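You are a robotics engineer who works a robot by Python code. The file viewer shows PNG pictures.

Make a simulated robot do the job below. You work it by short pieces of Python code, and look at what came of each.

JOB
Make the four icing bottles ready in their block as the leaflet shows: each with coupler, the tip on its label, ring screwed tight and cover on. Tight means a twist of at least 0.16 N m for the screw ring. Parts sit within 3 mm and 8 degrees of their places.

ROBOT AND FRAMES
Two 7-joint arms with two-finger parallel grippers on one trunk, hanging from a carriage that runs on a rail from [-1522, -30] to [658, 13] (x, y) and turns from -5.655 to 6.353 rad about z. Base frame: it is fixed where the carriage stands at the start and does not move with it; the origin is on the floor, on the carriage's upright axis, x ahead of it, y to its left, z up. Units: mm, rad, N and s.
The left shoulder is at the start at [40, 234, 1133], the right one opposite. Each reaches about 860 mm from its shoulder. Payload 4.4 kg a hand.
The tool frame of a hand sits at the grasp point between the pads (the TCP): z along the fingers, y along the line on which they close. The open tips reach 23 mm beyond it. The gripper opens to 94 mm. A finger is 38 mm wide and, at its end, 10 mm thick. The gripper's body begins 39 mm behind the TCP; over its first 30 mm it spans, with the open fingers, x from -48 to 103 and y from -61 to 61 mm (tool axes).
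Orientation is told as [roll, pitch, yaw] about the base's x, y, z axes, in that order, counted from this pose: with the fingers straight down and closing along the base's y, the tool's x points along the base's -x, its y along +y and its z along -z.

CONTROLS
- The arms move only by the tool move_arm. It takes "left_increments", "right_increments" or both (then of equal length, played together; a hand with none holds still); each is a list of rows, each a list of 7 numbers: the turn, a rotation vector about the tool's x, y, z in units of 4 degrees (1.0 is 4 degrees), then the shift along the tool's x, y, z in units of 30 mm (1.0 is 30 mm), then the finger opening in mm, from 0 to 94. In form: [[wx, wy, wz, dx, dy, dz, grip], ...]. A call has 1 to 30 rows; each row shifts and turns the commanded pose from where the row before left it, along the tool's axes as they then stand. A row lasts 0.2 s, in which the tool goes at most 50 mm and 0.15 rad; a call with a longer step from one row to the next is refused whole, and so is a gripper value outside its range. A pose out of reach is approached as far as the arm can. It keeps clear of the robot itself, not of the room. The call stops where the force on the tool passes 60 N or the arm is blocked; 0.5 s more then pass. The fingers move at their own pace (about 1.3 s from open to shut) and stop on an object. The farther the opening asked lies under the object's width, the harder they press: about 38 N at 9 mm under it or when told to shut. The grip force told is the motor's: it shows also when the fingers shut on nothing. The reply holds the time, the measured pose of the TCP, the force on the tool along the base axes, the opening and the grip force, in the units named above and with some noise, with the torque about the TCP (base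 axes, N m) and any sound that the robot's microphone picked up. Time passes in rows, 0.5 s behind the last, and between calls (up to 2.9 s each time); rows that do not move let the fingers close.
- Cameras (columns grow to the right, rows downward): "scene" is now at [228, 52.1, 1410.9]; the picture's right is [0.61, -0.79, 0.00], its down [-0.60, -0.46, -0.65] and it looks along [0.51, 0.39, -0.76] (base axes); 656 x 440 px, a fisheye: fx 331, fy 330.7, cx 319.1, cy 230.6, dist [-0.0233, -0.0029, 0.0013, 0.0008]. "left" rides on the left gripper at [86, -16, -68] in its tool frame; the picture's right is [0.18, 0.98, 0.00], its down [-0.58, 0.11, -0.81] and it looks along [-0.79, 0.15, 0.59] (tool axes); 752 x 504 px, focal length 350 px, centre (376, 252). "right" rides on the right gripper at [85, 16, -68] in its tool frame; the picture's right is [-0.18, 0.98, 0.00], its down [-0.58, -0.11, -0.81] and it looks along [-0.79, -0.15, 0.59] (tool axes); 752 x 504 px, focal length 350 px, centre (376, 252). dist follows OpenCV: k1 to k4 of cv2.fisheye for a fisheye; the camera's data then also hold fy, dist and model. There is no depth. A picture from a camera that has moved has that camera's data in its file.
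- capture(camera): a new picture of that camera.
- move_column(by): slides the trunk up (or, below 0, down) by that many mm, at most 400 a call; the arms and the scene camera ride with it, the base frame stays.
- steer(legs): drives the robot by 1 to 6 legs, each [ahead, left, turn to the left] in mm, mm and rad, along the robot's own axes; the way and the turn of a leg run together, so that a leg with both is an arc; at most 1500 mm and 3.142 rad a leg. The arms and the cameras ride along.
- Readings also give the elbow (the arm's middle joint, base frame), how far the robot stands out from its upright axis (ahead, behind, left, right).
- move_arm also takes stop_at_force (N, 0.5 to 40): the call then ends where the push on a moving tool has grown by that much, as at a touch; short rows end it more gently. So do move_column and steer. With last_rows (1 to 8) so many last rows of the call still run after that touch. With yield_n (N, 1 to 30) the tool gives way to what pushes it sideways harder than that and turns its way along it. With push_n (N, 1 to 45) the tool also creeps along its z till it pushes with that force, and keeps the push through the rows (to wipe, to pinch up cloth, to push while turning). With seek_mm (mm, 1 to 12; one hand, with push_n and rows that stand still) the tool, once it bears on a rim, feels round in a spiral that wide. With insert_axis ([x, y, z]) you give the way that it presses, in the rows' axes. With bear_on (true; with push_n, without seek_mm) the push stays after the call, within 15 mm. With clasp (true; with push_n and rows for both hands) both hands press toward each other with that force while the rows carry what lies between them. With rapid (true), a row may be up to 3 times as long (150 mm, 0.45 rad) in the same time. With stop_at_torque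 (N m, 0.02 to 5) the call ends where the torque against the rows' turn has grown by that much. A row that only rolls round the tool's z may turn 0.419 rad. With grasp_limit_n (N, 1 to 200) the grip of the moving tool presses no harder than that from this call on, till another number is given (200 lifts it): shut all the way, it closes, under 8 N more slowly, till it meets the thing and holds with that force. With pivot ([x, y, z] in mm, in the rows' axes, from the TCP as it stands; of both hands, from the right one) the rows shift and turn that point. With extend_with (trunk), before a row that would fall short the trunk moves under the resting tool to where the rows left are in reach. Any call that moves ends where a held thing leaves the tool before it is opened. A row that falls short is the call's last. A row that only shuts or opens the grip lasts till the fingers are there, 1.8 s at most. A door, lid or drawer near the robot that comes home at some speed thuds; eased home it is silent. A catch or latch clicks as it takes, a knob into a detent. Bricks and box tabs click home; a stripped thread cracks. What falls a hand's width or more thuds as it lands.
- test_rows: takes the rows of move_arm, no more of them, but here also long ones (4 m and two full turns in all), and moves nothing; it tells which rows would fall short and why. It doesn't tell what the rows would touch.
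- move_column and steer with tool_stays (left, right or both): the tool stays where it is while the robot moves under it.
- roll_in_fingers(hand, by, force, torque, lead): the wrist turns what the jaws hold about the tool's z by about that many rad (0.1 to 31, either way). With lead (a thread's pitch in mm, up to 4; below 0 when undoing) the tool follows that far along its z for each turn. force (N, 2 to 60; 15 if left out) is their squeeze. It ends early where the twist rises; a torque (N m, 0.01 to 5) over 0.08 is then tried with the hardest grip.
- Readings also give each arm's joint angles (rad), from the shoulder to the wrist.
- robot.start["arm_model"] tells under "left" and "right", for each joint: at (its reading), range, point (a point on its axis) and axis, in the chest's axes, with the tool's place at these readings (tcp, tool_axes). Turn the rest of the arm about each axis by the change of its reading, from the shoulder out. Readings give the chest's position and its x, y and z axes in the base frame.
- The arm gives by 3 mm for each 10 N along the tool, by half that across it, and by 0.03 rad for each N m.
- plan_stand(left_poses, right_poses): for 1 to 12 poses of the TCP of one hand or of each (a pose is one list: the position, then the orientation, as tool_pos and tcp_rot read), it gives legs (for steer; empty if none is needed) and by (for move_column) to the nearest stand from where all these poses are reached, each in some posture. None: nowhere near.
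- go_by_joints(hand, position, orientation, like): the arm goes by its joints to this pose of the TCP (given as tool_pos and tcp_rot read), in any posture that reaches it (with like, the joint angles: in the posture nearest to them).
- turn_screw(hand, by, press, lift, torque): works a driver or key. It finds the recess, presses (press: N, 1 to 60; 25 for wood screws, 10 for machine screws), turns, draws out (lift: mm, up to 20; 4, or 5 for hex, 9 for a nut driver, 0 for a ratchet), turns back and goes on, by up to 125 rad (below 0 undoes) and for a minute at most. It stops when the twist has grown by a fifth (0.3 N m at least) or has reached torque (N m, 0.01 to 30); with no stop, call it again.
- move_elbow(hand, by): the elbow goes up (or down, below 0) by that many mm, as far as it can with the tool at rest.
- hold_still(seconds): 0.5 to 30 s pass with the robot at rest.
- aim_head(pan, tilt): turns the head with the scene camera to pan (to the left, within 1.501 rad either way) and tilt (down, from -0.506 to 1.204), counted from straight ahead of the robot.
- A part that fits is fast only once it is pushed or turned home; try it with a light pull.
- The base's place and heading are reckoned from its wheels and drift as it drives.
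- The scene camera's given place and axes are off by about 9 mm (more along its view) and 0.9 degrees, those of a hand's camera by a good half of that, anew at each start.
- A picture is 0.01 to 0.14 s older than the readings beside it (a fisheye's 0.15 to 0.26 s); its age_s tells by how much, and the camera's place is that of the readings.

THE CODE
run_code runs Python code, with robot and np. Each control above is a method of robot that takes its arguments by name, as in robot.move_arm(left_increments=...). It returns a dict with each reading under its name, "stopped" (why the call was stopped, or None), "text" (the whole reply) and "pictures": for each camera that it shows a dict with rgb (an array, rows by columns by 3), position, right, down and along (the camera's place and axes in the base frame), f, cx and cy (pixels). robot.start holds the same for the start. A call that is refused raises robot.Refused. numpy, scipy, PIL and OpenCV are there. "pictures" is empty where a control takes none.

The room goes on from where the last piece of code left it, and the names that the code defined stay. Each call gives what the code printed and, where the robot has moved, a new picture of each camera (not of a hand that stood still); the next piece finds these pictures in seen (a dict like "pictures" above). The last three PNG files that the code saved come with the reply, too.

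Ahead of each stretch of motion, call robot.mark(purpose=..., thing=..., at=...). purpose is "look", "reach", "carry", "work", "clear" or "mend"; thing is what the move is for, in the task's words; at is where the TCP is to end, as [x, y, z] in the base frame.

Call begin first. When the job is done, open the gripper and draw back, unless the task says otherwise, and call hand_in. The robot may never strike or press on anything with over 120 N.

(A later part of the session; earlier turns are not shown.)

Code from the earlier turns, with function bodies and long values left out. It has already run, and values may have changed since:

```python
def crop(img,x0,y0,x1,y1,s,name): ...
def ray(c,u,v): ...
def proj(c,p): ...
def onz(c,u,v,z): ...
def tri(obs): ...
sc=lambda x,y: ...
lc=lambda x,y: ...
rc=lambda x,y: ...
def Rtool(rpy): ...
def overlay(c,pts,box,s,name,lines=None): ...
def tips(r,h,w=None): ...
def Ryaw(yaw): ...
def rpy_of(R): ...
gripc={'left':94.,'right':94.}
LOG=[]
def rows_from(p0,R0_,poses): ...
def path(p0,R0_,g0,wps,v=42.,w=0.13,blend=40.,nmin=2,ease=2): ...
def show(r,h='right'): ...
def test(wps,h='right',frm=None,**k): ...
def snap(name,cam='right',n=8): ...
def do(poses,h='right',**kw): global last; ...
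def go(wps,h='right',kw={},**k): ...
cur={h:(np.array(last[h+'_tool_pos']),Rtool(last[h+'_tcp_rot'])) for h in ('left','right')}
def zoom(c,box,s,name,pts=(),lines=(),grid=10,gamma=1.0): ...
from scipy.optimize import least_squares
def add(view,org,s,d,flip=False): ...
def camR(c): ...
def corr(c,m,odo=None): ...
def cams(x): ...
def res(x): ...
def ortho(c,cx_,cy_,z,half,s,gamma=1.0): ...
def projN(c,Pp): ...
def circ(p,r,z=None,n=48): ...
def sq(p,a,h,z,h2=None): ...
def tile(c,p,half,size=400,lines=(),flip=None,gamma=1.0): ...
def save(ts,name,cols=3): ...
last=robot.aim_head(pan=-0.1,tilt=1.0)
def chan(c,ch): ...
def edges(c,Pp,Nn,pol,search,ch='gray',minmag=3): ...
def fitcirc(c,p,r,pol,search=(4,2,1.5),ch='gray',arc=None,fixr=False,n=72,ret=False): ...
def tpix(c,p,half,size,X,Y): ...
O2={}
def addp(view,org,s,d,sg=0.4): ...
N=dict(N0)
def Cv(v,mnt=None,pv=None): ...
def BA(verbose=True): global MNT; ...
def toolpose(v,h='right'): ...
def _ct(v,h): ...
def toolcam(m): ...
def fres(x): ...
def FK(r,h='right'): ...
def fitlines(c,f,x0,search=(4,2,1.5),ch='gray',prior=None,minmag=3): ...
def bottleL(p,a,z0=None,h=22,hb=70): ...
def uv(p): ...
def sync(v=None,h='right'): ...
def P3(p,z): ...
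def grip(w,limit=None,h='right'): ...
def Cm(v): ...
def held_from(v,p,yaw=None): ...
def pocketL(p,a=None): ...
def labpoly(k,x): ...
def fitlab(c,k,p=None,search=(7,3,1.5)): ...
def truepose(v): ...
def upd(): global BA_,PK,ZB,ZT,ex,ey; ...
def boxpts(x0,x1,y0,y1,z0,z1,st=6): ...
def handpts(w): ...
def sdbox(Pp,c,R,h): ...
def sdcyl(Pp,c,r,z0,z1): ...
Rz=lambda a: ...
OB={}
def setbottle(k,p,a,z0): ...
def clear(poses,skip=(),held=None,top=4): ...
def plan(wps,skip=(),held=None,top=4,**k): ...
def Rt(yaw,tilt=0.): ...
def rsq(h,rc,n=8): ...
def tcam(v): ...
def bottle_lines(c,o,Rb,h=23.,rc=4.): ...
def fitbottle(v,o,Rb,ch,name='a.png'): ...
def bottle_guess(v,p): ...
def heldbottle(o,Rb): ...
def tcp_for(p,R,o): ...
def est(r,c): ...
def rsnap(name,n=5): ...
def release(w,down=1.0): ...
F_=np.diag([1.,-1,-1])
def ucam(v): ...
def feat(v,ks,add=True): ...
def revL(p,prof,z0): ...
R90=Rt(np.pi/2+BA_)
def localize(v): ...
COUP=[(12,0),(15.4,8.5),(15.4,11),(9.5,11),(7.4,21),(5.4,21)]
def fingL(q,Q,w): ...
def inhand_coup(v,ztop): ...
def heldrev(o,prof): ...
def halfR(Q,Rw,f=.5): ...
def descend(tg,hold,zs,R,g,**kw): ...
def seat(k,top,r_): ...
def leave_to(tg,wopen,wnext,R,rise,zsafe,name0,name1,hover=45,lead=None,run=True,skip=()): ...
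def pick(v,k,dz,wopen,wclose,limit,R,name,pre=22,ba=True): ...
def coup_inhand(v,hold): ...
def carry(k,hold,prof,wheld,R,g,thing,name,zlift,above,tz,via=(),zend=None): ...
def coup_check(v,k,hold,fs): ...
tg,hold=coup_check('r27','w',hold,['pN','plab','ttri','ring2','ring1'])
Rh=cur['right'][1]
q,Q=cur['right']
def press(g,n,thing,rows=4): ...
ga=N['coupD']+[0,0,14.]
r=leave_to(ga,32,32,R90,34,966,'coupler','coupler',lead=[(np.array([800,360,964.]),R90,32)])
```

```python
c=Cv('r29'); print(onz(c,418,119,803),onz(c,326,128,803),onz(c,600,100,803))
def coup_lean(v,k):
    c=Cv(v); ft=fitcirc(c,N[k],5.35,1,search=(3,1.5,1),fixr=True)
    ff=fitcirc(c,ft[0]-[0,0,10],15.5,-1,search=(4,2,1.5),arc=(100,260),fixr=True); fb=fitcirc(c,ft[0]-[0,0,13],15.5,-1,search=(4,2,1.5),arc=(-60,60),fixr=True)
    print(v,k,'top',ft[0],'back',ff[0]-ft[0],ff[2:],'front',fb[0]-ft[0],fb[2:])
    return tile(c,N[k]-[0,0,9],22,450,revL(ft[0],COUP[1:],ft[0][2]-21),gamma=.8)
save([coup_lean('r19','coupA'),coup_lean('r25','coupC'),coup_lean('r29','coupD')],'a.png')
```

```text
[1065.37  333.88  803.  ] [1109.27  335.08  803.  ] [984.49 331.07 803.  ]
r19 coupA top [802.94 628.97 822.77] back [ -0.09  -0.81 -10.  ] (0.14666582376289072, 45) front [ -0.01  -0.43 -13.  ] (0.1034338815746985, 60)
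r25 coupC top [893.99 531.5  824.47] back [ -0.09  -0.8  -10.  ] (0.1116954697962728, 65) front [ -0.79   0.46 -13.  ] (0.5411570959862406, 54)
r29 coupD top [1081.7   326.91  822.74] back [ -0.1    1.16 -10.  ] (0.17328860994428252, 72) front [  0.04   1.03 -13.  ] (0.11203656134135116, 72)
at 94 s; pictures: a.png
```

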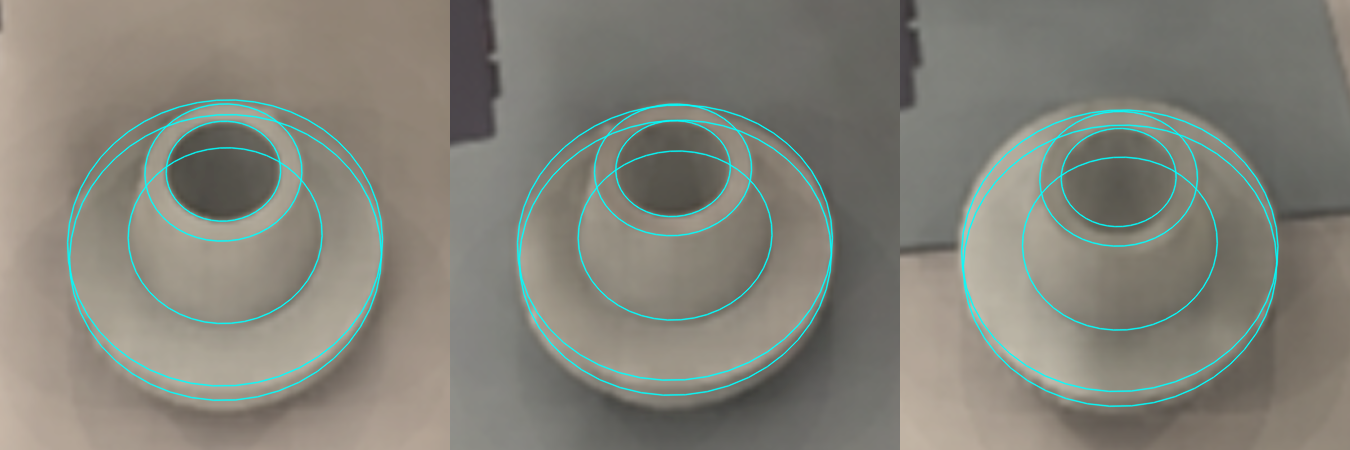

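```python
BA(False); upd(); cur['right']=truepose('r29'); top=onz(Cv('r29'),*O2['r29','coupD'][:2],823.6); print(cur['right'][0],top,N['coupD'])
Rd=Rt(np.pi/2+0.06,5); g=top-Rd[:,2]*14.3
ps=plan([(g-Rd[:,2]*22,Rd,32),(g,Rd,32)],v=18,blend=8,skip=('coupD','table'))
do(ps); grip(5,limit=15); OB.pop('coupD'); rsnap('r30',4)
q,Q=cur['right']; hold=Q.T@(top+Rd[:,2]*21-q); hold[1]=0; print('hold',hold)
ps=carry('p',hold,COUP,17,R90,5,'coupler','r31',915,7,N['pN'][2],via=[(860,360,968)],zend=934)
```

```text
[1081.1   327.43  881.96] [1081.95  326.63  823.6 ] [1081.99  327.41  822.53]
5 every row is in reach
clear: [('fing', 'ring3', 26.9, 4), ('house', 'ring3', 61.6, 4), ('box', 'ring3', 73.9, 4), ('box', 'ktip', 88.4, 4)]
t 95.0 stop None pos [1082.8, 327.7, 838.3] rot [0.0, -0.087, 1.633] F [-0.1, -0.6, -0.1] T [0.02, 0.01, 0.03] w 31.9 0.1
t 96.6 stop None pos [1083.0, 327.6, 838.3] rot [0.0, -0.087, 1.633] F [-0.3, -0.2, -0.4] T [0.01, 0.01, 0.02] w 17.0 12.1
r30 [1083.2   326.24  838.76] [   1.49  -84.04 1631.15] miss [1.17 0.85 0.92] [-3.31  1.29  0.48]
hold [ 0.74  0.   36.15]
15 every row is in reach
clear: [('held', 'pneck', 7.0, 14), ('fing', 'pneck', 20.2, 14), ('fing', 'ring3', 25.0, 0), ('held', 'pbody', 26.0, 14), ('held', 'oneck', 26.6, 12)]
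at 97 s; pictures: scene, right
```

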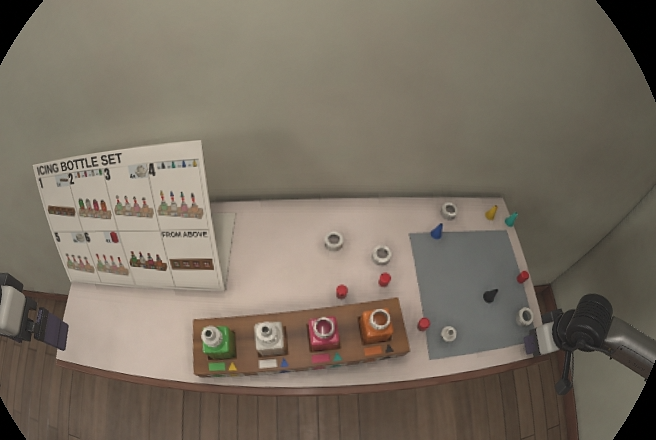

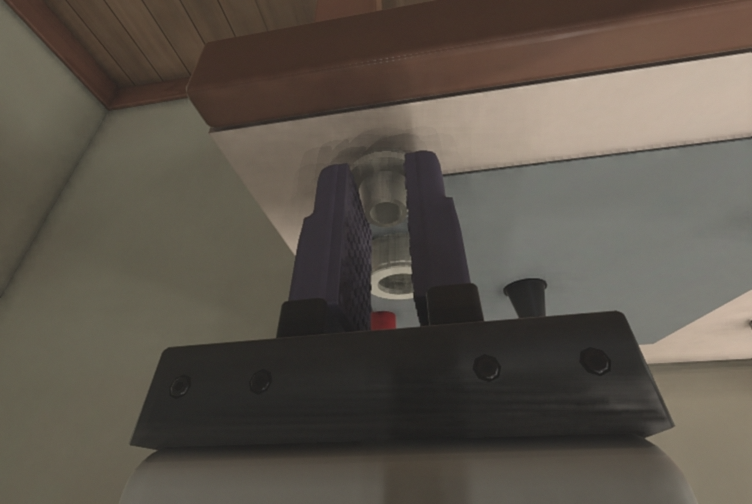

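```python
do(ps); rsnap('r31',6)
tg,hold=coup_check('r31','p',hold,['oN','olab','ktri','coupB','ring3'])
```

```text
t 98.5 stop None pos [958.5, 344.0, 943.2] rot [0.002, -0.036, 1.666] F [-0.2, -0.5, 0.4] T [-0.02, -0.01, -0.02] w 17.0 12.1
r31 [958.14 343.16 943.64] [   2.47  -36.18 1667.11] miss [305.34 -35.87  -5.24] [ 35.71   6.31 -20.46]
oN none
r31 olab [ 0.    0.   -0.03] (0.0, 0.0, [0, 0, 0, 0]) BAD
r31 ktri [0.   0.   0.17] (0.0, 0.0, [0, 0, 0]) BAD
r31 coupB [-1.29  0.19  0.  ] (5.27, 0.01, 72) ok
r31 ring3 [-0.69 -0.07  0.  ] (12.14, 0.08, 71) ok
neck None
Traceback (most recent call last):
  File "code67", line 3, in <module>
    tg,hold=coup_check('r31','p',hold,['oN','olab','ktri','coupB','ring3'])
            ~~~~~~~~~~^^^^^^^^^^^^^^^^^^^^^^^^^^^^^^^^^^^^^^^^^^^^^^^^^^^^^
  File "code61", line 5, in coup_check
    f=fitcirc(Cv(v),tg,12.4,1,search=(5,2.5,1.5),arc=(-60,60),fixr=True); print('neck',f); O2[v,k+'N']=(*proj(Cv(v),f[0]),.25)
                                                                                                                    ~^^^
TypeError: 'NoneType' object is not subscriptable
at 98 s; pictures: scene, right
```

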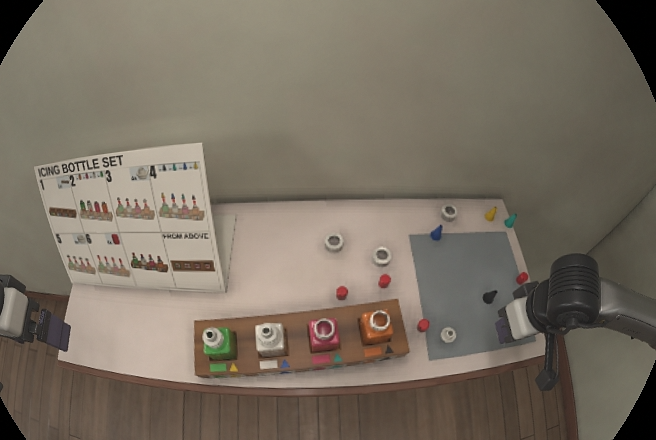

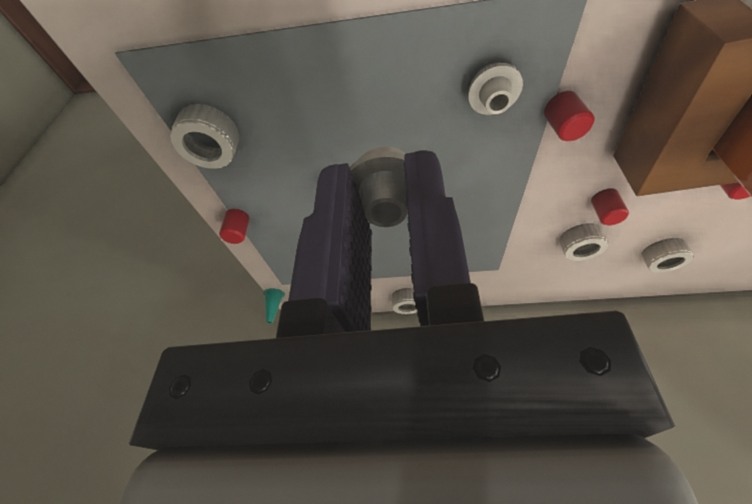

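```python
print(LOG[-1]['text']); print(len(ps)); print([np.round(p[0]).tolist() for p in ps])
```

```text
clock: 98.5
left_tool_pos: [246.6, 295.1, 1070.4]
left_tcp_rot: [-0.001, 0.0, 1.64]
left_force: [-0.6, -0.7, -0.4]
left_torque: [-0.03, 0.02, -0.01]
left_grip_width: 94.0
left_finger_force: 0.1
left_joint angles: [0.096, 1.745, 0.166, 2.37, 1.881, -1.627, 0.813]
left_elbow: [51.0, 35.3, 1206.2]
right_tool_pos: [958.5, 344.0, 943.2]
right_tcp_rot: [0.002, -0.036, 1.666]
right_force: [-0.2, -0.5, 0.4]
right_torque: [-0.02, -0.01, -0.02]
right_grip_width: 17.0
right_finger_force: 12.1
right_joint angles: [1.401, 1.422, -1.496, 2.51, -1.691, 1.517, -2.082]
right_elbow: [1246.8, 175.3, 1118.3]
right hand out of reach, approached as far as the arm can: row 7 (row 7: joint 4 at its end (1 is at the shoulder); short by 40.0 mm and 0.017 rad)
right joints allow a turn about the tool's z of: [5.061, -0.873]
trunk travel left (down, up): [-345.0, 425.0]
robot x, y, heading: [650.4, 14.9, 1.635]
stands out: [363.0, 94.0, 680.0, 668.0]
chest position: [654.9, 12.9, 1132.3]
chest axes: [[-0.0677, 0.9977, 0.0], [-0.9977, -0.0677, -0.0001], [-0.0001, 0.0, 1.0]]
head pan, tilt: [-0.099, 1.002]
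15
[[1082.0, 326.0, 852.0], [1079.0, 327.0, 878.0], [1067.0, 329.0, 910.0], [1035.0, 333.0, 925.0], [997.0, 339.0, 934.0], [959.0, 345.0, 944.0], [921.0, 351.0, 953.0], [883.0, 356.0, 962.0], [844.0, 361.0, 967.0], [805.0, 365.0, 968.0], [766.0, 368.0, 968.0], [726.0, 371.0, 969.0], [687.0, 375.0, 966.0], [664.0, 378.0, 955.0], [653.0, 379.0, 949.0]]
at 98 s; pictures: none, as the robot has not moved
```

```python
def do(poses,h='right',**kw):
    global last
    p,R=cur[h]; rows=rows_from(p,R,poses)
    r=robot.move_arm(**{h+'_increments':rows},**kw); last=r; LOG.append({k:v for k,v in r.items() if k!='pictures'})
    gripc[h]=poses[-1][2]; short='out of reach' in r['text']
    if r['stopped'] or short or any(k in kw for k in('push_n','yield_n')): cur[h]=(np.array(r[h+'_tool_pos']),Rtool(r[h+'_tcp_rot']))
    else: cur[h]=(poses[-1][0].copy(),poses[-1][1].copy())
    print('t',r['clock'],'stop',(r['stopped'] or '')[:75],'pos',r[h+'_tool_pos'],'rot',r[h+'_tcp_rot'],'F',r[h+'_force'],'T',r[h+'_torque'],'w',r[h+'_grip_width'],r[h+'_finger_force'])
    ex_=[l for l in r['text'].split('\n') if not l.startswith(('left_','right_','right joints','chest','head','robot x','stands','trunk','clock'))]
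    if ex_: print('NOTE',ex_)
    if short: raise RuntimeError('fell short')
    return r
_plan=plan
def plan(wps,**k):
    ps=_plan(wps,**k); sh=np.array([885.7,68.6,1132.]); d=[np.linalg.norm(p-R[:,2]*162-sh) for p,R,g in ps]; print('wrist-shoulder %.0f..%.0f'%(min(d),max(d))); return ps
p,Q=cur['right']; print(np.linalg.norm(p-Q[:,2]*162-[885.7,68.6,1132.]))
tg=N['pN']
wps=[(np.array([900,405,958.]),R90,5),(np.array([800,412,968.]),R90,5),(tcp_for(tg+[33,10,27],R90,hold),R90,5),(tcp_for(tg+[0,0,8],R90,hold),R90,5)]
ps=plan(wps,held=(heldrev(hold,COUP),17),blend=40,v=42,top=4)
robot.mark(purpose='carry',thing='coupler',at=[653,378,934])
do(ps); rsnap('r32',6)
tg,hold=coup_check('r32','p',hold,['oN','olab','ktri','coupB','ring4'])
```

```text
279.8597793189054
11 every row is in reach
clear: [('held', 'pneck', 8.0, 10), ('fing', 'pneck', 21.2, 10), ('held', 'oneck', 26.4, 8), ('held', 'pbody', 27.0, 10)]
wrist-shoulder 287..389
t 101.2 stop  pos [653.1, 382.9, 949.2] rot [-0.002, -0.005, 1.684] F [-0.1, -0.5, 0.5] T [0.02, -0.01, -0.03] w 17.0 11.7
r32 [653.38 382.17 948.93] [  -4.12   -4.48 1683.45] miss [ 0.57  3.14 -0.94] [ 4.92 -3.58 -4.18]
r32 oN [ 0.54 -0.73  0.  ] (12.25, 0.08, 72) ok
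r32 olab [ 0.92 -0.22 -0.03] (-0.019, 0.09, [11, 20, 20, 18]) ok
r32 ktri [ 0.61 -0.29  0.17] (-0.001, 0.03, [20, 20, 20]) ok
coupB none
r32 ring4 [ 0.91 -0.5   0.  ] (11.7, 0.09, 72) ok
neck (array([654.11, 378.04, 905.73]), 12.4, 0.07631518637001108, 72)
neck (array([653.1 , 378.37, 905.72]), 12.4, 0.008517101323056386, 72) [653.09 378.39 905.72]
plug (array([ -0.09,   0.36, -36.15]), 12.0, 0.09405710151513946, 72)
top (array([  0.  ,   0.25, -15.15]), 5.35, 0.19426927701052038, 55)
hold [-0.29 -0.46 36.15] foot [-0.2   4.37  7.48]
at 101 s; pictures: scene, right, b.png, a.png
```

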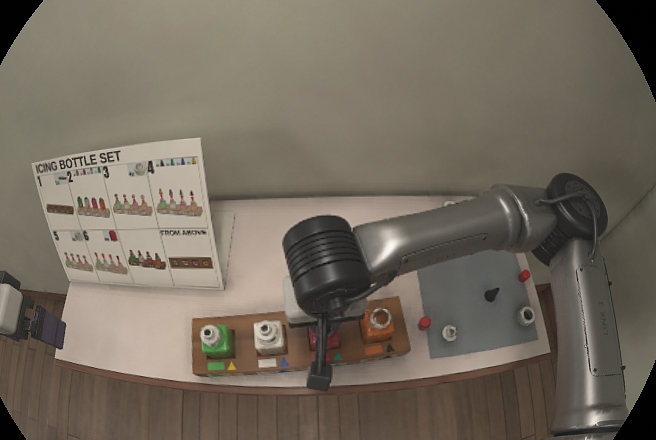

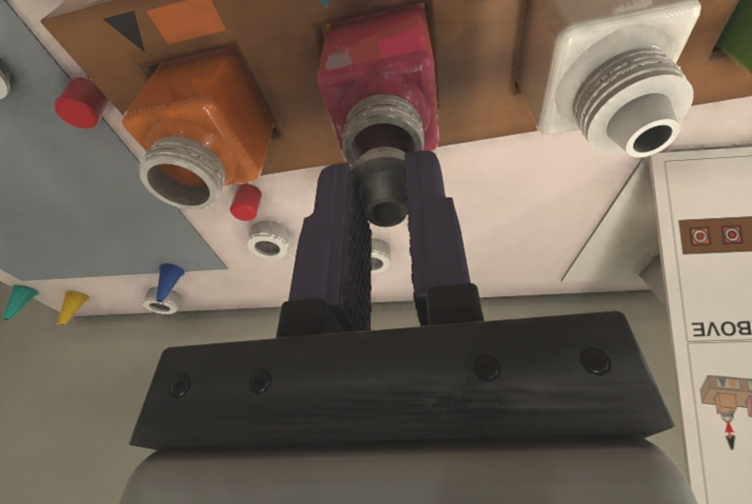

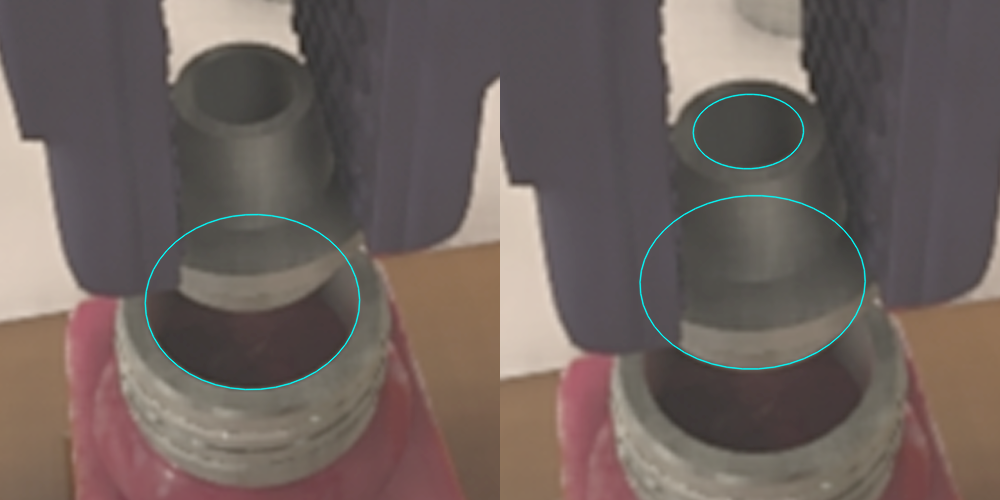

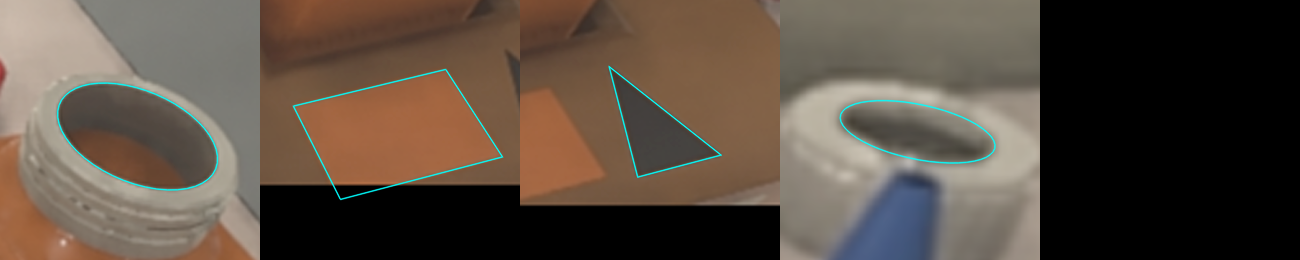

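```python
Rh=halfR(cur['right'][1],R90,.5)
r=descend(tg,hold,tg[2]+np.array([5.5,4,2.5,1,-.5,-2,-3.5,-5,-6.5,-8,-9,-10]),Rh,5,stop_at_force=4)
rsnap('r33',4); q,Q=cur['right']; print('foot',q+Q@hold-tg)
save([tile(Cv('r33'),tg+[0,0,5],28,600,gamma=.7)],'a.png',1)
```

```text
t 103.1 stop stopped in row 7 (right hand): the force on the tool changed by as much as  pos [653.7, 377.9, 943.6] rot [-0.003, 0.005, 1.684] F [-0.6, 0.6, 0.4] T [0.04, -0.02, -0.03] w 17.0 12.0
NOTE ["stopped in row 7 (right hand): the force on the tool changed by as much as was asked; the commanded pose now lies on the row's line, as far along as the tool got"]
r33 [653.9  376.77 942.53] [  -2.77    5.78 1683.8 ] miss [ 0.2  -1.13 -1.07] [-0.81  0.14 -0.2 ]
foot [ 1.34 -1.45  0.66]
at 103 s; pictures: scene, right, a.png
```

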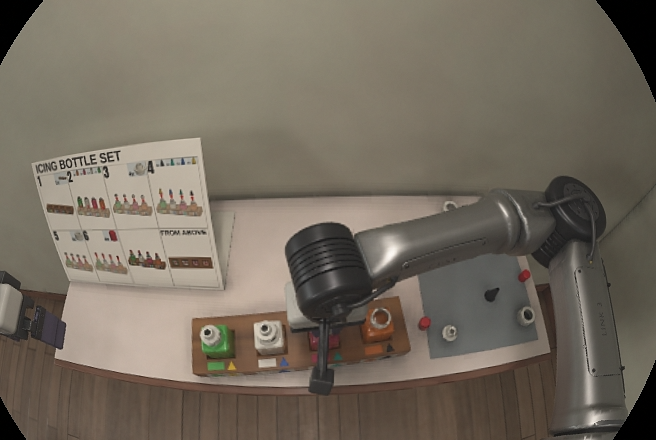

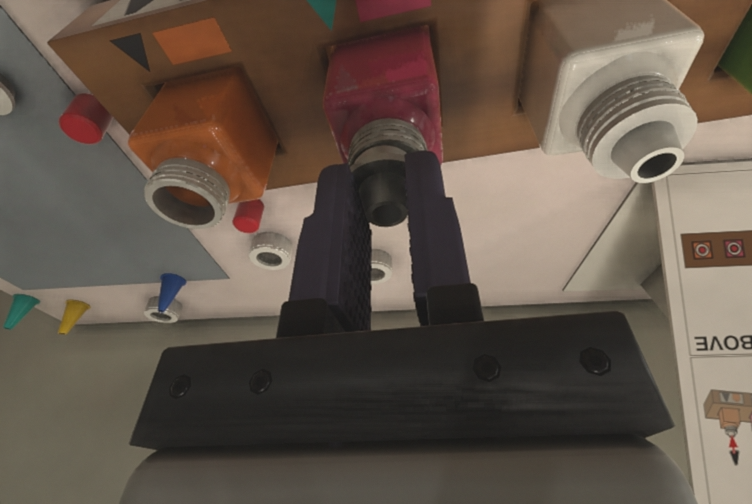

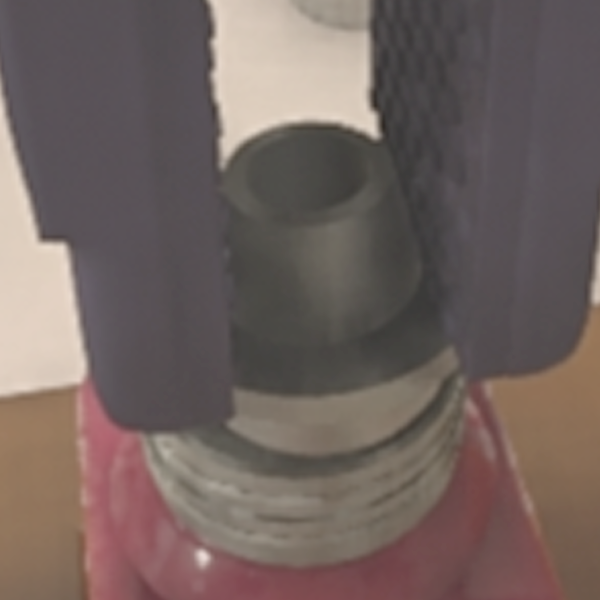

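```python
feat('r33',['oN','olab','ktri','ring2']); cur['right']=q,Q=localize('r33'); print(q)
fp,ft,im=coup_inhand('r33',hold); h=F_@(fp[0]+[-.2,0.1,0]); print('hold',h,'foot',q+Q@h-tg)
fo=fitcirc(ucam('r33'),P3(fp[0],21-hold[2]),7.5,1,search=(3,1.5,1),fixr=True,arc=(130,230)); print('top outer',fo)
fo=fitcirc(ucam('r32'),P3(fp[0],21-hold[2]),7.5,1,search=(3,1.5,1),fixr=True,arc=(130,230)); print('top outer before',fo)
save([im,tile(Cv('r33'),tg+[0,0,5],26,500,[circ(tg,12.4),circ(tg,15.1)],gamma=.7)],'a.png',2)
```

```text
r33 oN [ 0.06 -0.16  0.  ] (12.28, 0.09, 72) ok
r33 olab [ 0.13 -0.19 -0.03] (-0.014, 0.09, [20, 20, 20, 20]) ok
r33 ktri [-0.01 -0.26  0.19] (0.001, 0.1, [20, 20, 20]) ok
r33 ring2 [ 0.06 -0.58  0.  ] (11.9, 0.02, 72) ok
[653.74 376.86 942.65]
plug (array([  0.44,   0.49, -36.15]), 12.0, 0.08967212615796298, 72)
top (array([  0.51,  -0.15, -15.15]), 5.35, 0.1717514752837716, 23)
hold [ 0.24 -0.59 36.15] foot [ 1.37 -1.86  0.78]
top outer (array([ -0.16,   0.28, -15.15]), 7.5, 0.08778670547017157, 72)
top outer before (array([ -0.1 ,   0.31, -15.15]), 7.5, 0.09606967124095078, 72)
at 103 s; pictures: a.png
```

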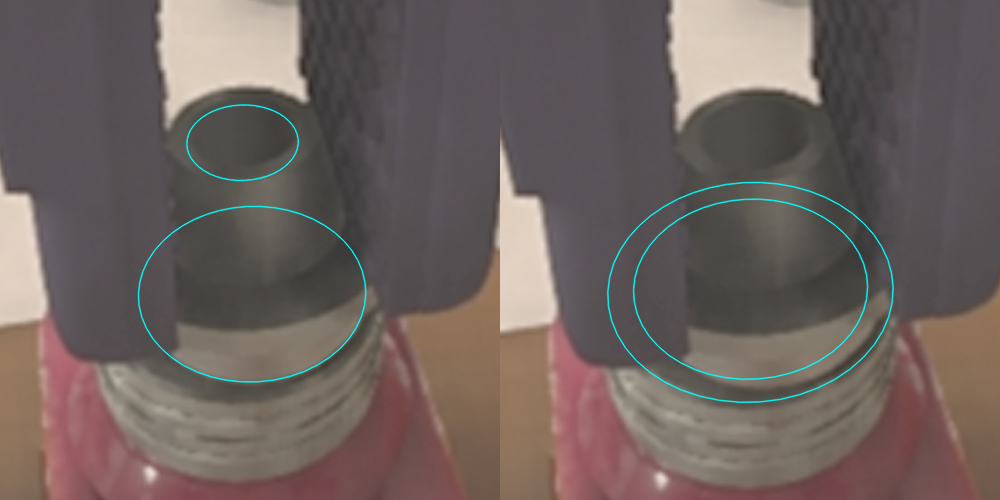

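```python
hold=np.array([.1,-.5,36.15]); robot.mark(purpose='carry',thing='coupler',at=[653,378,934])
r=descend(tg,hold,tg[2]+np.array([1.2,1,0,-1.2,-2.5,-4,-5.5,-7,-8,-9,-10]),Q,5,stop_at_force=4)
rsnap('r34',4); q,Q=cur['right']; print('foot',q+Q@hold-tg)
save([tile(Cv('r34'),tg+[0,0,5],28,600,gamma=.7)],'a.png',1)
```

```text
t 105.9 stop stopped in row 11 (right hand): the force on the tool changed by as much as pos [652.6, 380.5, 933.1] rot [-0.001, 0.005, 1.684] F [0.1, -0.5, 1.0] T [0.0, 0.0, 0.0] w 16.7 14.9
NOTE ["stopped in row 11 (right hand): the force on the tool changed by as much as was asked; the commanded pose now lies on the row's line, as far along as the tool got"]
r34 [653.46 379.27 933.45] [  -0.26    5.18 1683.58] miss [ 0.86 -1.23  0.35] [-0.27  0.72 -0.43]
foot [ 0.89  0.67 -8.42]
at 106 s; pictures: scene, right, a.png
```

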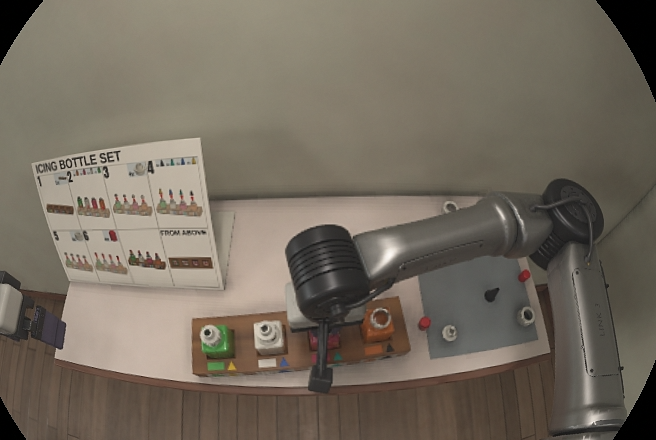

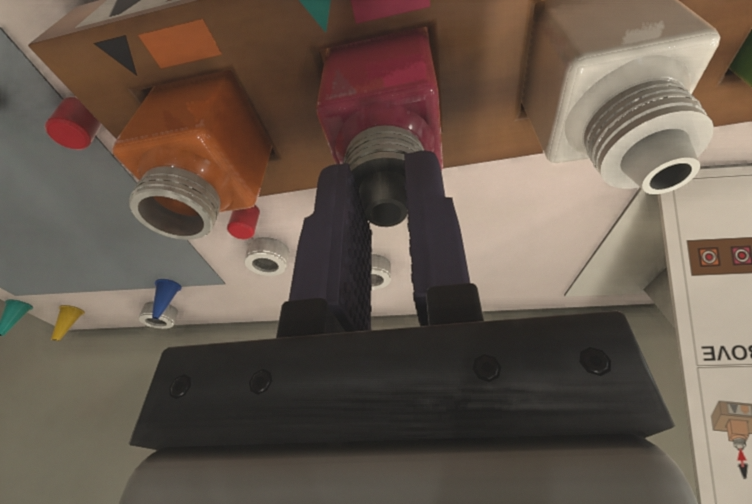

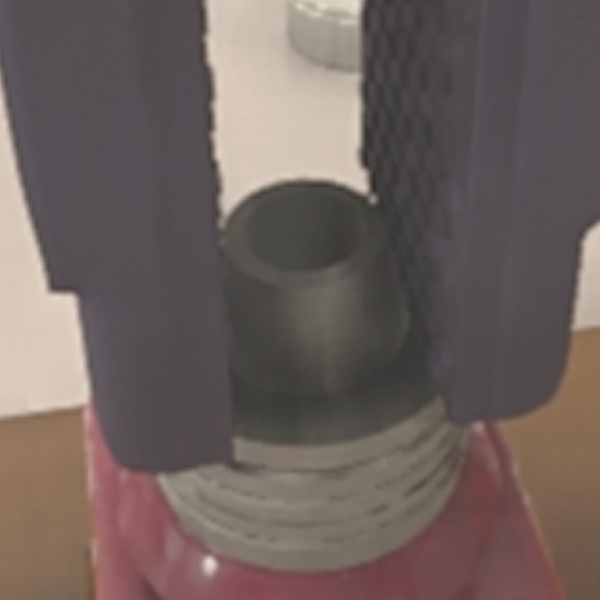

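```python
def leave_to(tg,wopen,wnext,R,rise,zsafe,name0,name1,hover=40,lead=None,run=True,skip=(),down=0):
    p,Q=cur['right']; d=((lead[-1][0] if lead else p)-tg)*[1,1,0]; d/=np.linalg.norm(d)
    wps=[(P3(p,max(p[2]+rise,zsafe)),Q,wopen)]+(lead or [])+[(tg-R[:,2]*(hover+42),R,wnext),(tg-R[:,2]*hover,R,wnext)]
    g0=gripc['right']; gripc['right']=wopen; ps=plan(wps,top=5,skip=skip,blend=40); gripc['right']=g0
    if not run: return ps
    robot.mark(purpose='clear',thing=name0,at=[float(x) for x in wps[0][0]]); release(wopen,down)
    robot.mark(purpose='reach',thing=name1,at=[float(x) for x in tg]); return do(ps)
seat('p',919,9.5)
press(5,12,'coupler')
ga=N['coupB']+[0,0,14.]
r=leave_to(ga,32,32,R90,34,966,'coupler','coupler',lead=[(np.array([800,392,964.]),R90,32)])
rsnap('r35'); save(feat('r35',['coupB','ring2','ring4']),'a.png',3)
```

```text
t 106.9 stop  pos [652.5, 380.7, 932.7] rot [0.0, 0.004, 1.684] F [1.5, -1.1, 12.4] T [-0.05, 0.04, -0.01] w 16.7 15.2
sank 0.7475000211003362 []
10 every row is in reach
clear: [('fing', 'pneck', 3.6, 0), ('fing', 'ptop', 6.1, 0), ('fing', 'pbody', 22.5, 0), ('fing', 'coupB', 31.8, 9), ('fing', 'oneck', 32.4, 5)]
wrist-shoulder 313..390
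t 108.5 stop  pos [652.4, 380.6, 932.9] rot [-0.002, 0.003, 1.685] F [-0.4, 0.1, -0.7] T [0.05, 0.0, 0.05] w 32.0 0.0
t 111.0 stop  pos [892.6, 377.7, 879.3] rot [0.001, -0.005, 1.692] F [0.0, 0.6, 0.0] T [0.02, -0.02, 0.02] w 32.0 0.2
r35 [891.85 376.84 878.92] [   0.44   -4.17 1693.69] miss [-1.23  0.37  0.35] [4.09 0.94 6.07]
r35 coupB [ 0.28 -0.12  0.  ] (5.39, 0.01, 72) ok
r35 ring2 [-0.    0.28  0.  ] (11.94, 0.09, 72) ok
ring4 none
at 111 s; pictures: scene, right, a.png
```

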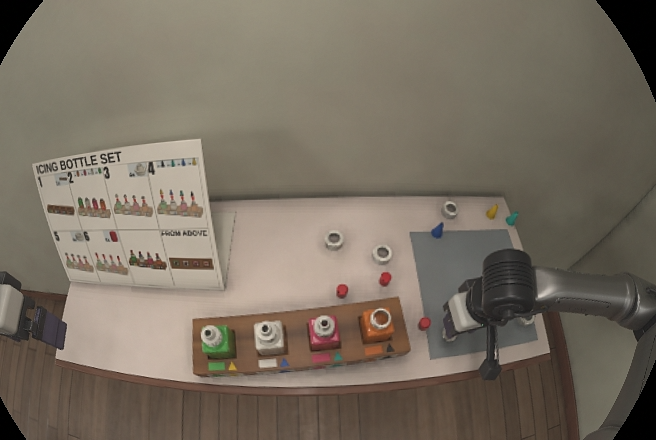

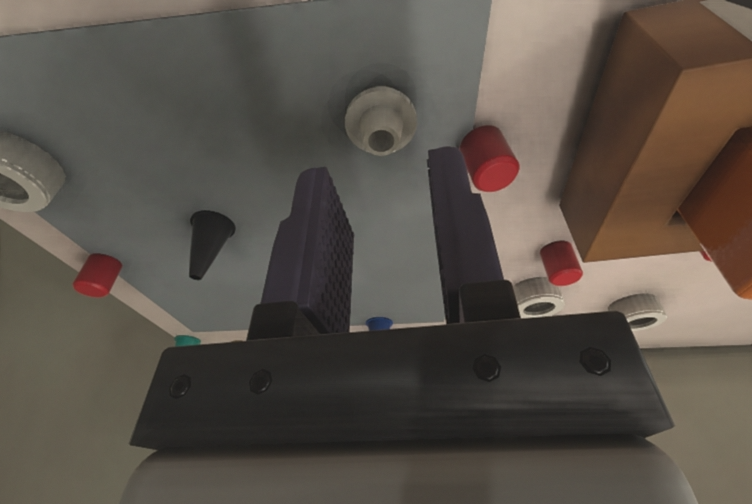

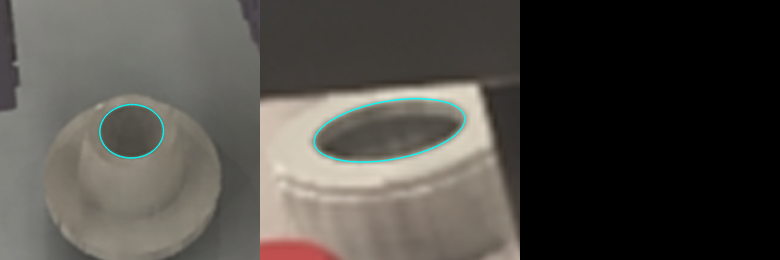

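```python
def carry(k,hold,prof,wheld,R,g,thing,zlift,above,tz,via=(),zend=None,drop=34):
    p,Q=cur['right']; tg=P3(N[k+'N'],tz); d=(p-tg)*[1,1,0]; d/=np.linalg.norm(d)
    wps=[(P3(p-d*6,zlift),Q,g)]+[(np.array(w,float),R,g) for w in via]+[(tcp_for(tg+[0,0,above+drop],R,hold),R,g),(tcp_for(tg+[0,0,above],R,hold),R,g)]
    ps=plan(wps,skip=(('held','table'),('fing','table')),held=(heldrev(hold,prof),wheld),blend=40,v=42,top=5,ease=3)
    robot.mark(purpose='carry',thing=thing,at=[float(x) for x in (tcp_for(tg,R,hold) if zend is None else P3(tg,zend))]); return ps
pick('r35','coupB',14.,32,5,15,R90,'r36')
q,Q=cur['right']; hold=Q.T@(N['coupB']-[0,0,21]-q); hold[1]=-.3; print('hold',hold)
assert 15.5<last['right_grip_width']<18.5
ps=carry('o',hold,COUP,17,R90,5,'coupler',940,6,N['oN'][2],zend=934)
do(ps); rsnap('r37',6)
tg,hold=coup_check('r37','o',hold,['ring3','ring4','ring1'])
```

```text
from [891.69 376.99 878.8 ] to [893.21 376.51 838.44]
clear: [('fing', 'cov3', 12.0, 4), ('house', 'block', 50.3, 4), ('house', 'cov3', 55.5, 4)]
t 112.2 stop  pos [895.1, 377.8, 838.9] rot [0.001, -0.004, 1.685] F [0.0, -0.2, -0.3] T [-0.05, -0.01, 0.02] w 32.0 0.0
t 113.8 stop  pos [894.9, 377.7, 839.0] rot [0.001, -0.004, 1.685] F [0.3, 0.4, -0.3] T [-0.03, 0.02, 0.0] w 16.9 13.7
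r36 [893.65 376.4  839.13] [  -0.33   -1.99 1685.52] miss [ 0.44 -0.11  0.69] [ 0.5  -0.43 -4.55]
hold [-0.09 -0.3  35.69]
10 every row is in reach
clear: [('held', 'oneck', 6.1, 9), ('fing', 'oneck', 18.8, 9), ('fing', 'cov3', 19.6, 0), ('held', 'obody', 25.1, 9), ('held', 'cov3', 30.6, 0)]
wrist-shoulder 311..352
t 116.4 stop  pos [741.2, 390.8, 947.4] rot [0.001, -0.004, 1.685] F [-0.3, 0.6, -0.4] T [-0.01, 0.01, -0.02] w 16.9 13.1
r37 [740.45 389.85 948.68] [   0.49   -4.07 1685.25] miss [-1.47  0.53  1.18] [ 3.99  0.95 -2.37]
ring3 none
r37 ring4 [0.14 0.23 0.  ] (11.77, 0.09, 72) ok
r37 ring1 [-0.32  0.02  0.  ] (12.14, 0.01, 26) BAD
neck (array([741.75, 389.23, 905.81]), 12.4, 0.07701966816297964, 72)
neck (array([742.09, 389.38, 905.86]), 12.4, 0.07826592780588278, 72) [742.1  389.37 905.86]
plug (array([  0.47,   0.26, -35.69]), 12.0, 0.09806935368396816, 72)
top (array([ -0.02,   0.4 , -14.69]), 5.35, 0.1110112708962244, 55)
hold [ 0.27 -0.36 35.69] foot [-0.93  0.61  7.06]
at 116 s; pictures: scene, right, b.png, a.png
```

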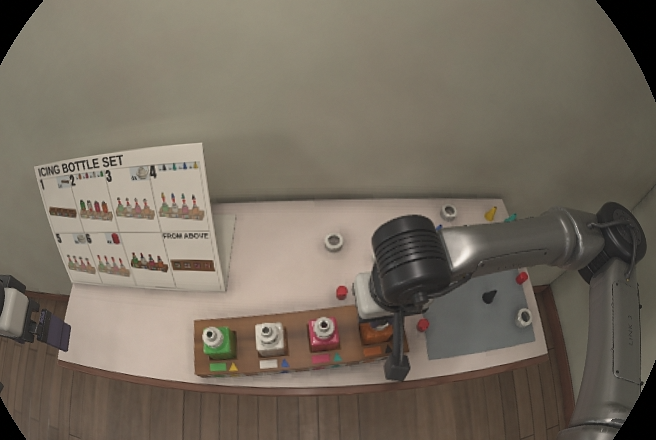

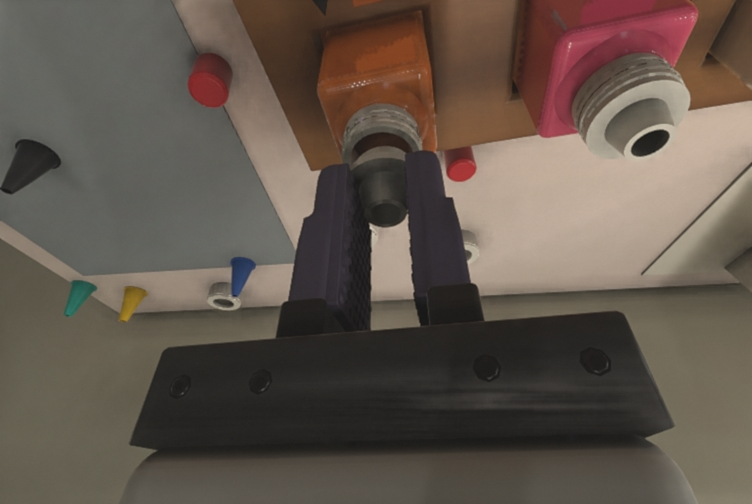

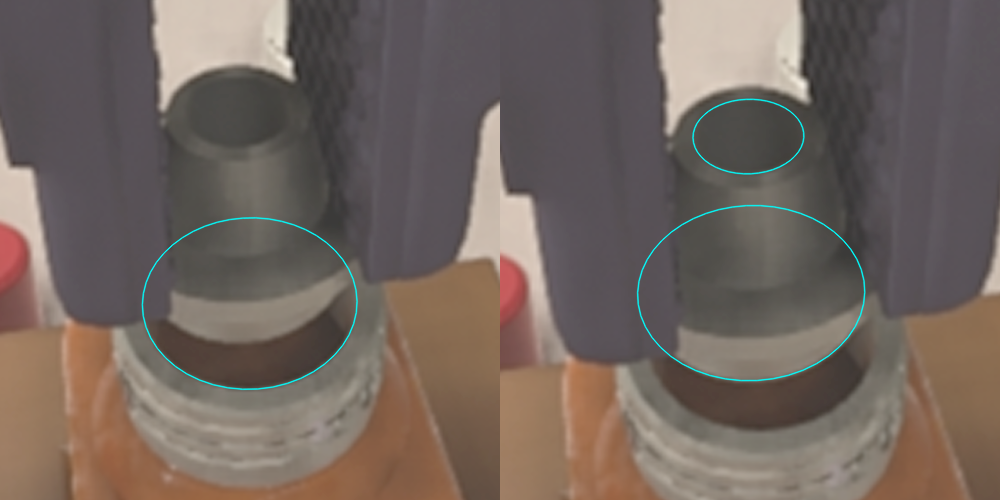

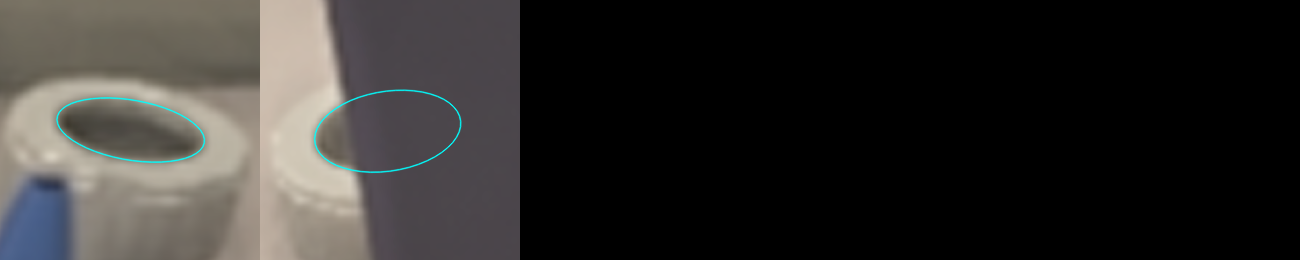

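```python
r=descend(tg,hold,tg[2]+np.array([5,3,1,-.5,-2,-3.5,-5,-6.5,-8,-9,-10]),cur['right'][1],5,stop_at_force=4)
rsnap('r38',4); q,Q=cur['right']; ft=q+Q@hold-tg; print('foot',ft)
if ft[2]<-6: press(5,12,'coupler')
save([tile(Cv('r38'),tg+[0,0,5],28,600,gamma=.7)],'a.png',1)
```

```text
t 119.2 stop stopped in row 11 (right hand): the force on the tool changed by as much as pos [743.2, 389.7, 933.5] rot [0.001, -0.004, 1.685] F [0.1, 0.0, 0.4] T [0.01, 0.04, 0.01] w 16.9 13.4
NOTE ["stopped in row 11 (right hand): the force on the tool changed by as much as was asked; the commanded pose now lies on the row's line, as far along as the tool got"]
r38 [742.87 389.64 933.63] [  -0.44   -3.09 1685.87] miss [-0.33 -0.06  0.13] [-0.74 -1.54  0.87]
foot [ 1.18  0.14 -7.92]
t 120.2 stop  pos [743.1, 389.9, 933.4] rot [0.001, -0.004, 1.685] F [0.9, -0.8, 10.4] T [-0.09, -0.06, -0.01] w 16.9 13.4
sank 0.22722214633290605 []
at 120 s; pictures: scene, right, a.png
```

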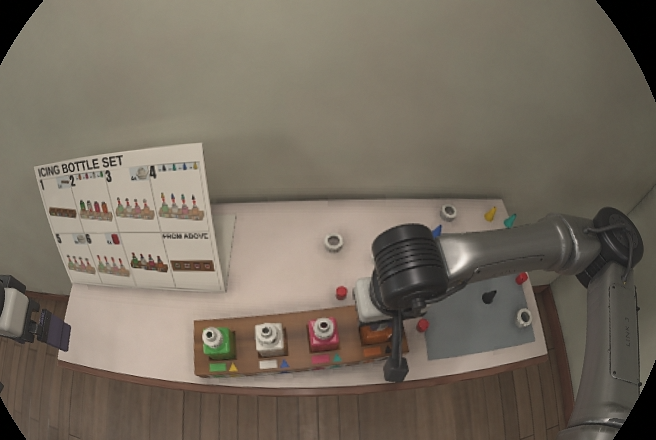

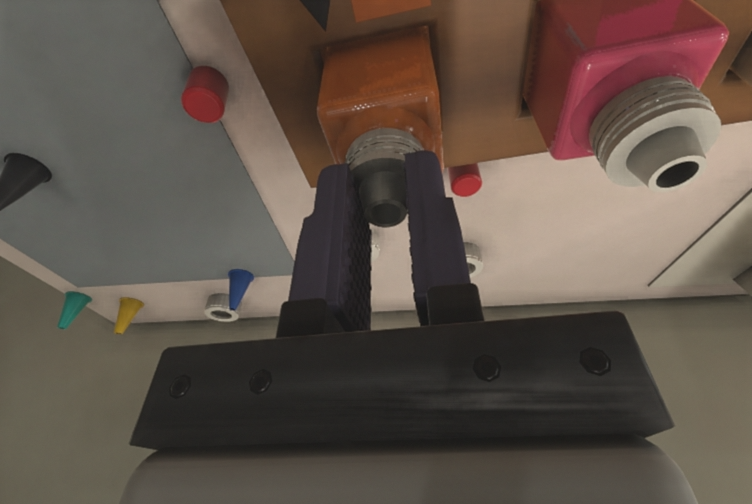

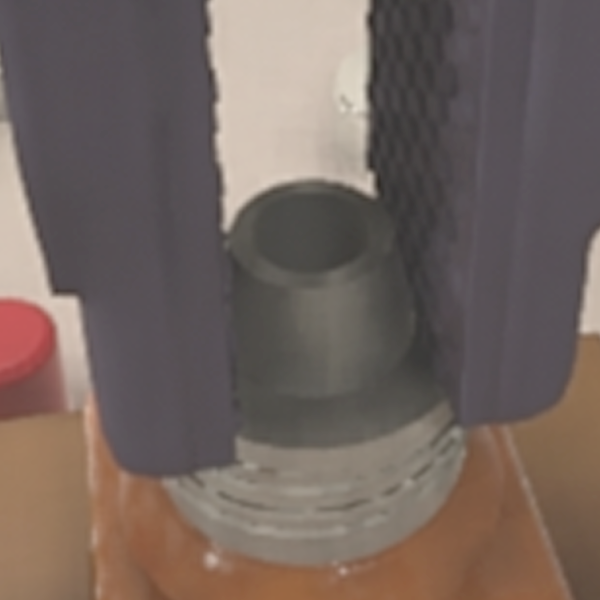

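```python
def frame(o,ax,cp):
    ax=ax/np.linalg.norm(ax); d=cp-o; hgt=d@ax; u=d-hgt*ax; rho=np.linalg.norm(u); u/=rho; return ax,u,np.cross(ax,u),rho,hgt
def arc(fr,o,r,h,a0,a1,n=24):
    ax,u,w=fr[:3]; a=np.radians(np.linspace(a0,a1,n)); Nn=np.outer(np.cos(a),u)+np.outer(np.sin(a),w); return o+h*ax+r*Nn,Nn
def gener(fr,o,r0,h0,r1,h1,ha,hb,sg,n=24):
    ax,u,w,rho,hgt=fr; k=(r1-r0)/(h1-h0); a=sg*np.arccos(np.clip((r0+k*(hgt-h0))/rho,-1,1)); nn=np.cos(a)*u+np.sin(a)*w
    h=np.linspace(ha,hb,n); return o+np.outer(h,ax)+np.outer(r0+k*(h-h0),nn),np.tile(nn,(n,1))
def fitmodel(cams_,model,x0,sig_,chs,pol=-1,search=(5,2.5,1.5),minmag=3):
    x=np.array(x0,float); x0=x.copy(); sig_=np.array(sig_,float)
    for s in search:
        EE=[[edges(c,Pp,Nn,pol,s,chs,minmag) for Pp,Nn in model(x,c)] for c in cams_]
        def res(x):
            r=[]
            for c,E_ in zip(cams_,EE):
                for (Pp,Nn),(E,nn,mag,ok) in zip(model(x,c),E_): r.append(np.sum((projN(c,Pp)-E)*nn,1)[ok])
            return np.r_[np.concatenate(r),(x-x0)/sig_*.6]
        so=least_squares(res,x,loss='cauchy',f_scale=.35 if s<3 else 1.,x_scale=sig_); x=so.x
    return x,float(np.median(np.abs(so.fun))),[[int(e[3].sum()) for e in E_] for E_ in EE]
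TS=np.array([13.8,11.8,3.3,39.5])
def tipmodel(x,c,parts=(0,1,2,3),hs=(7,36)):
    o=x[:3]; fr=frame(o,np.array([x[3],x[4],1]),c['position']); rf,r0,r1,H=x[5:9] if len(x)>5 else TS
    L=[gener(fr,o,r0,1,r1,H,*hs,1),gener(fr,o,r0,1,r1,H,*hs,-1),arc(fr,o,rf,0,-60,60),arc(fr,o,r1,H,130,230,10)]
    return [L[i] for i in parts]
TCH=dict(btip=[-1,0,1],ttip=[-1,1,0],ytip=[.5,.5,-1],ktip=[-.33,-.33,-.33])
TV=dict(btip=['r19','r20','r3','r2','r22','r32'],ttip=['r25','r26','r12','r37','r32'],ytip=['r25','r26','r13','r37','r32'],ktip=['r35','r36','r1','r37'])
TP={};ts=[]
for k in TV:
    x0=np.r_[N[k][:2],803.,0,0,TS]; cs=[Cv(v) for v in TV[k]]
    x,e,n=fitmodel(cs,tipmodel,x0,[5,5,3,.1,.1,1,1,1,2],TCH[k]); TP[k]=x; print(k,x[:3],np.degrees(x[3:5]),x[5:],e)
    ts+=[tile(c,x[:3]+[0,0,18],30,330,[p for p,_ in tipmodel(x,c)],gamma=.8) for c in cs[:4]]
save(ts,'a.png',4)
```

```text
btip [908.83 606.05 802.01] [1.56 1.07] [12.91 11.5   3.45 38.89] 0.19654294172137243
ttip [1123.77  639.67  800.26] [-0.59 -0.2 ] [13.65 11.18  4.01 38.  ] 0.2292747356706791
ytip [1069.91  659.01  800.55] [0.08 0.28] [14.05 10.65  4.1  38.07] 0.16973086301047613
ktip [1005.48  449.36  801.68] [-1.13 -1.17] [13.88 11.53  3.62 38.63] 0.16816939691398902
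at 120 s; pictures: a.png
```

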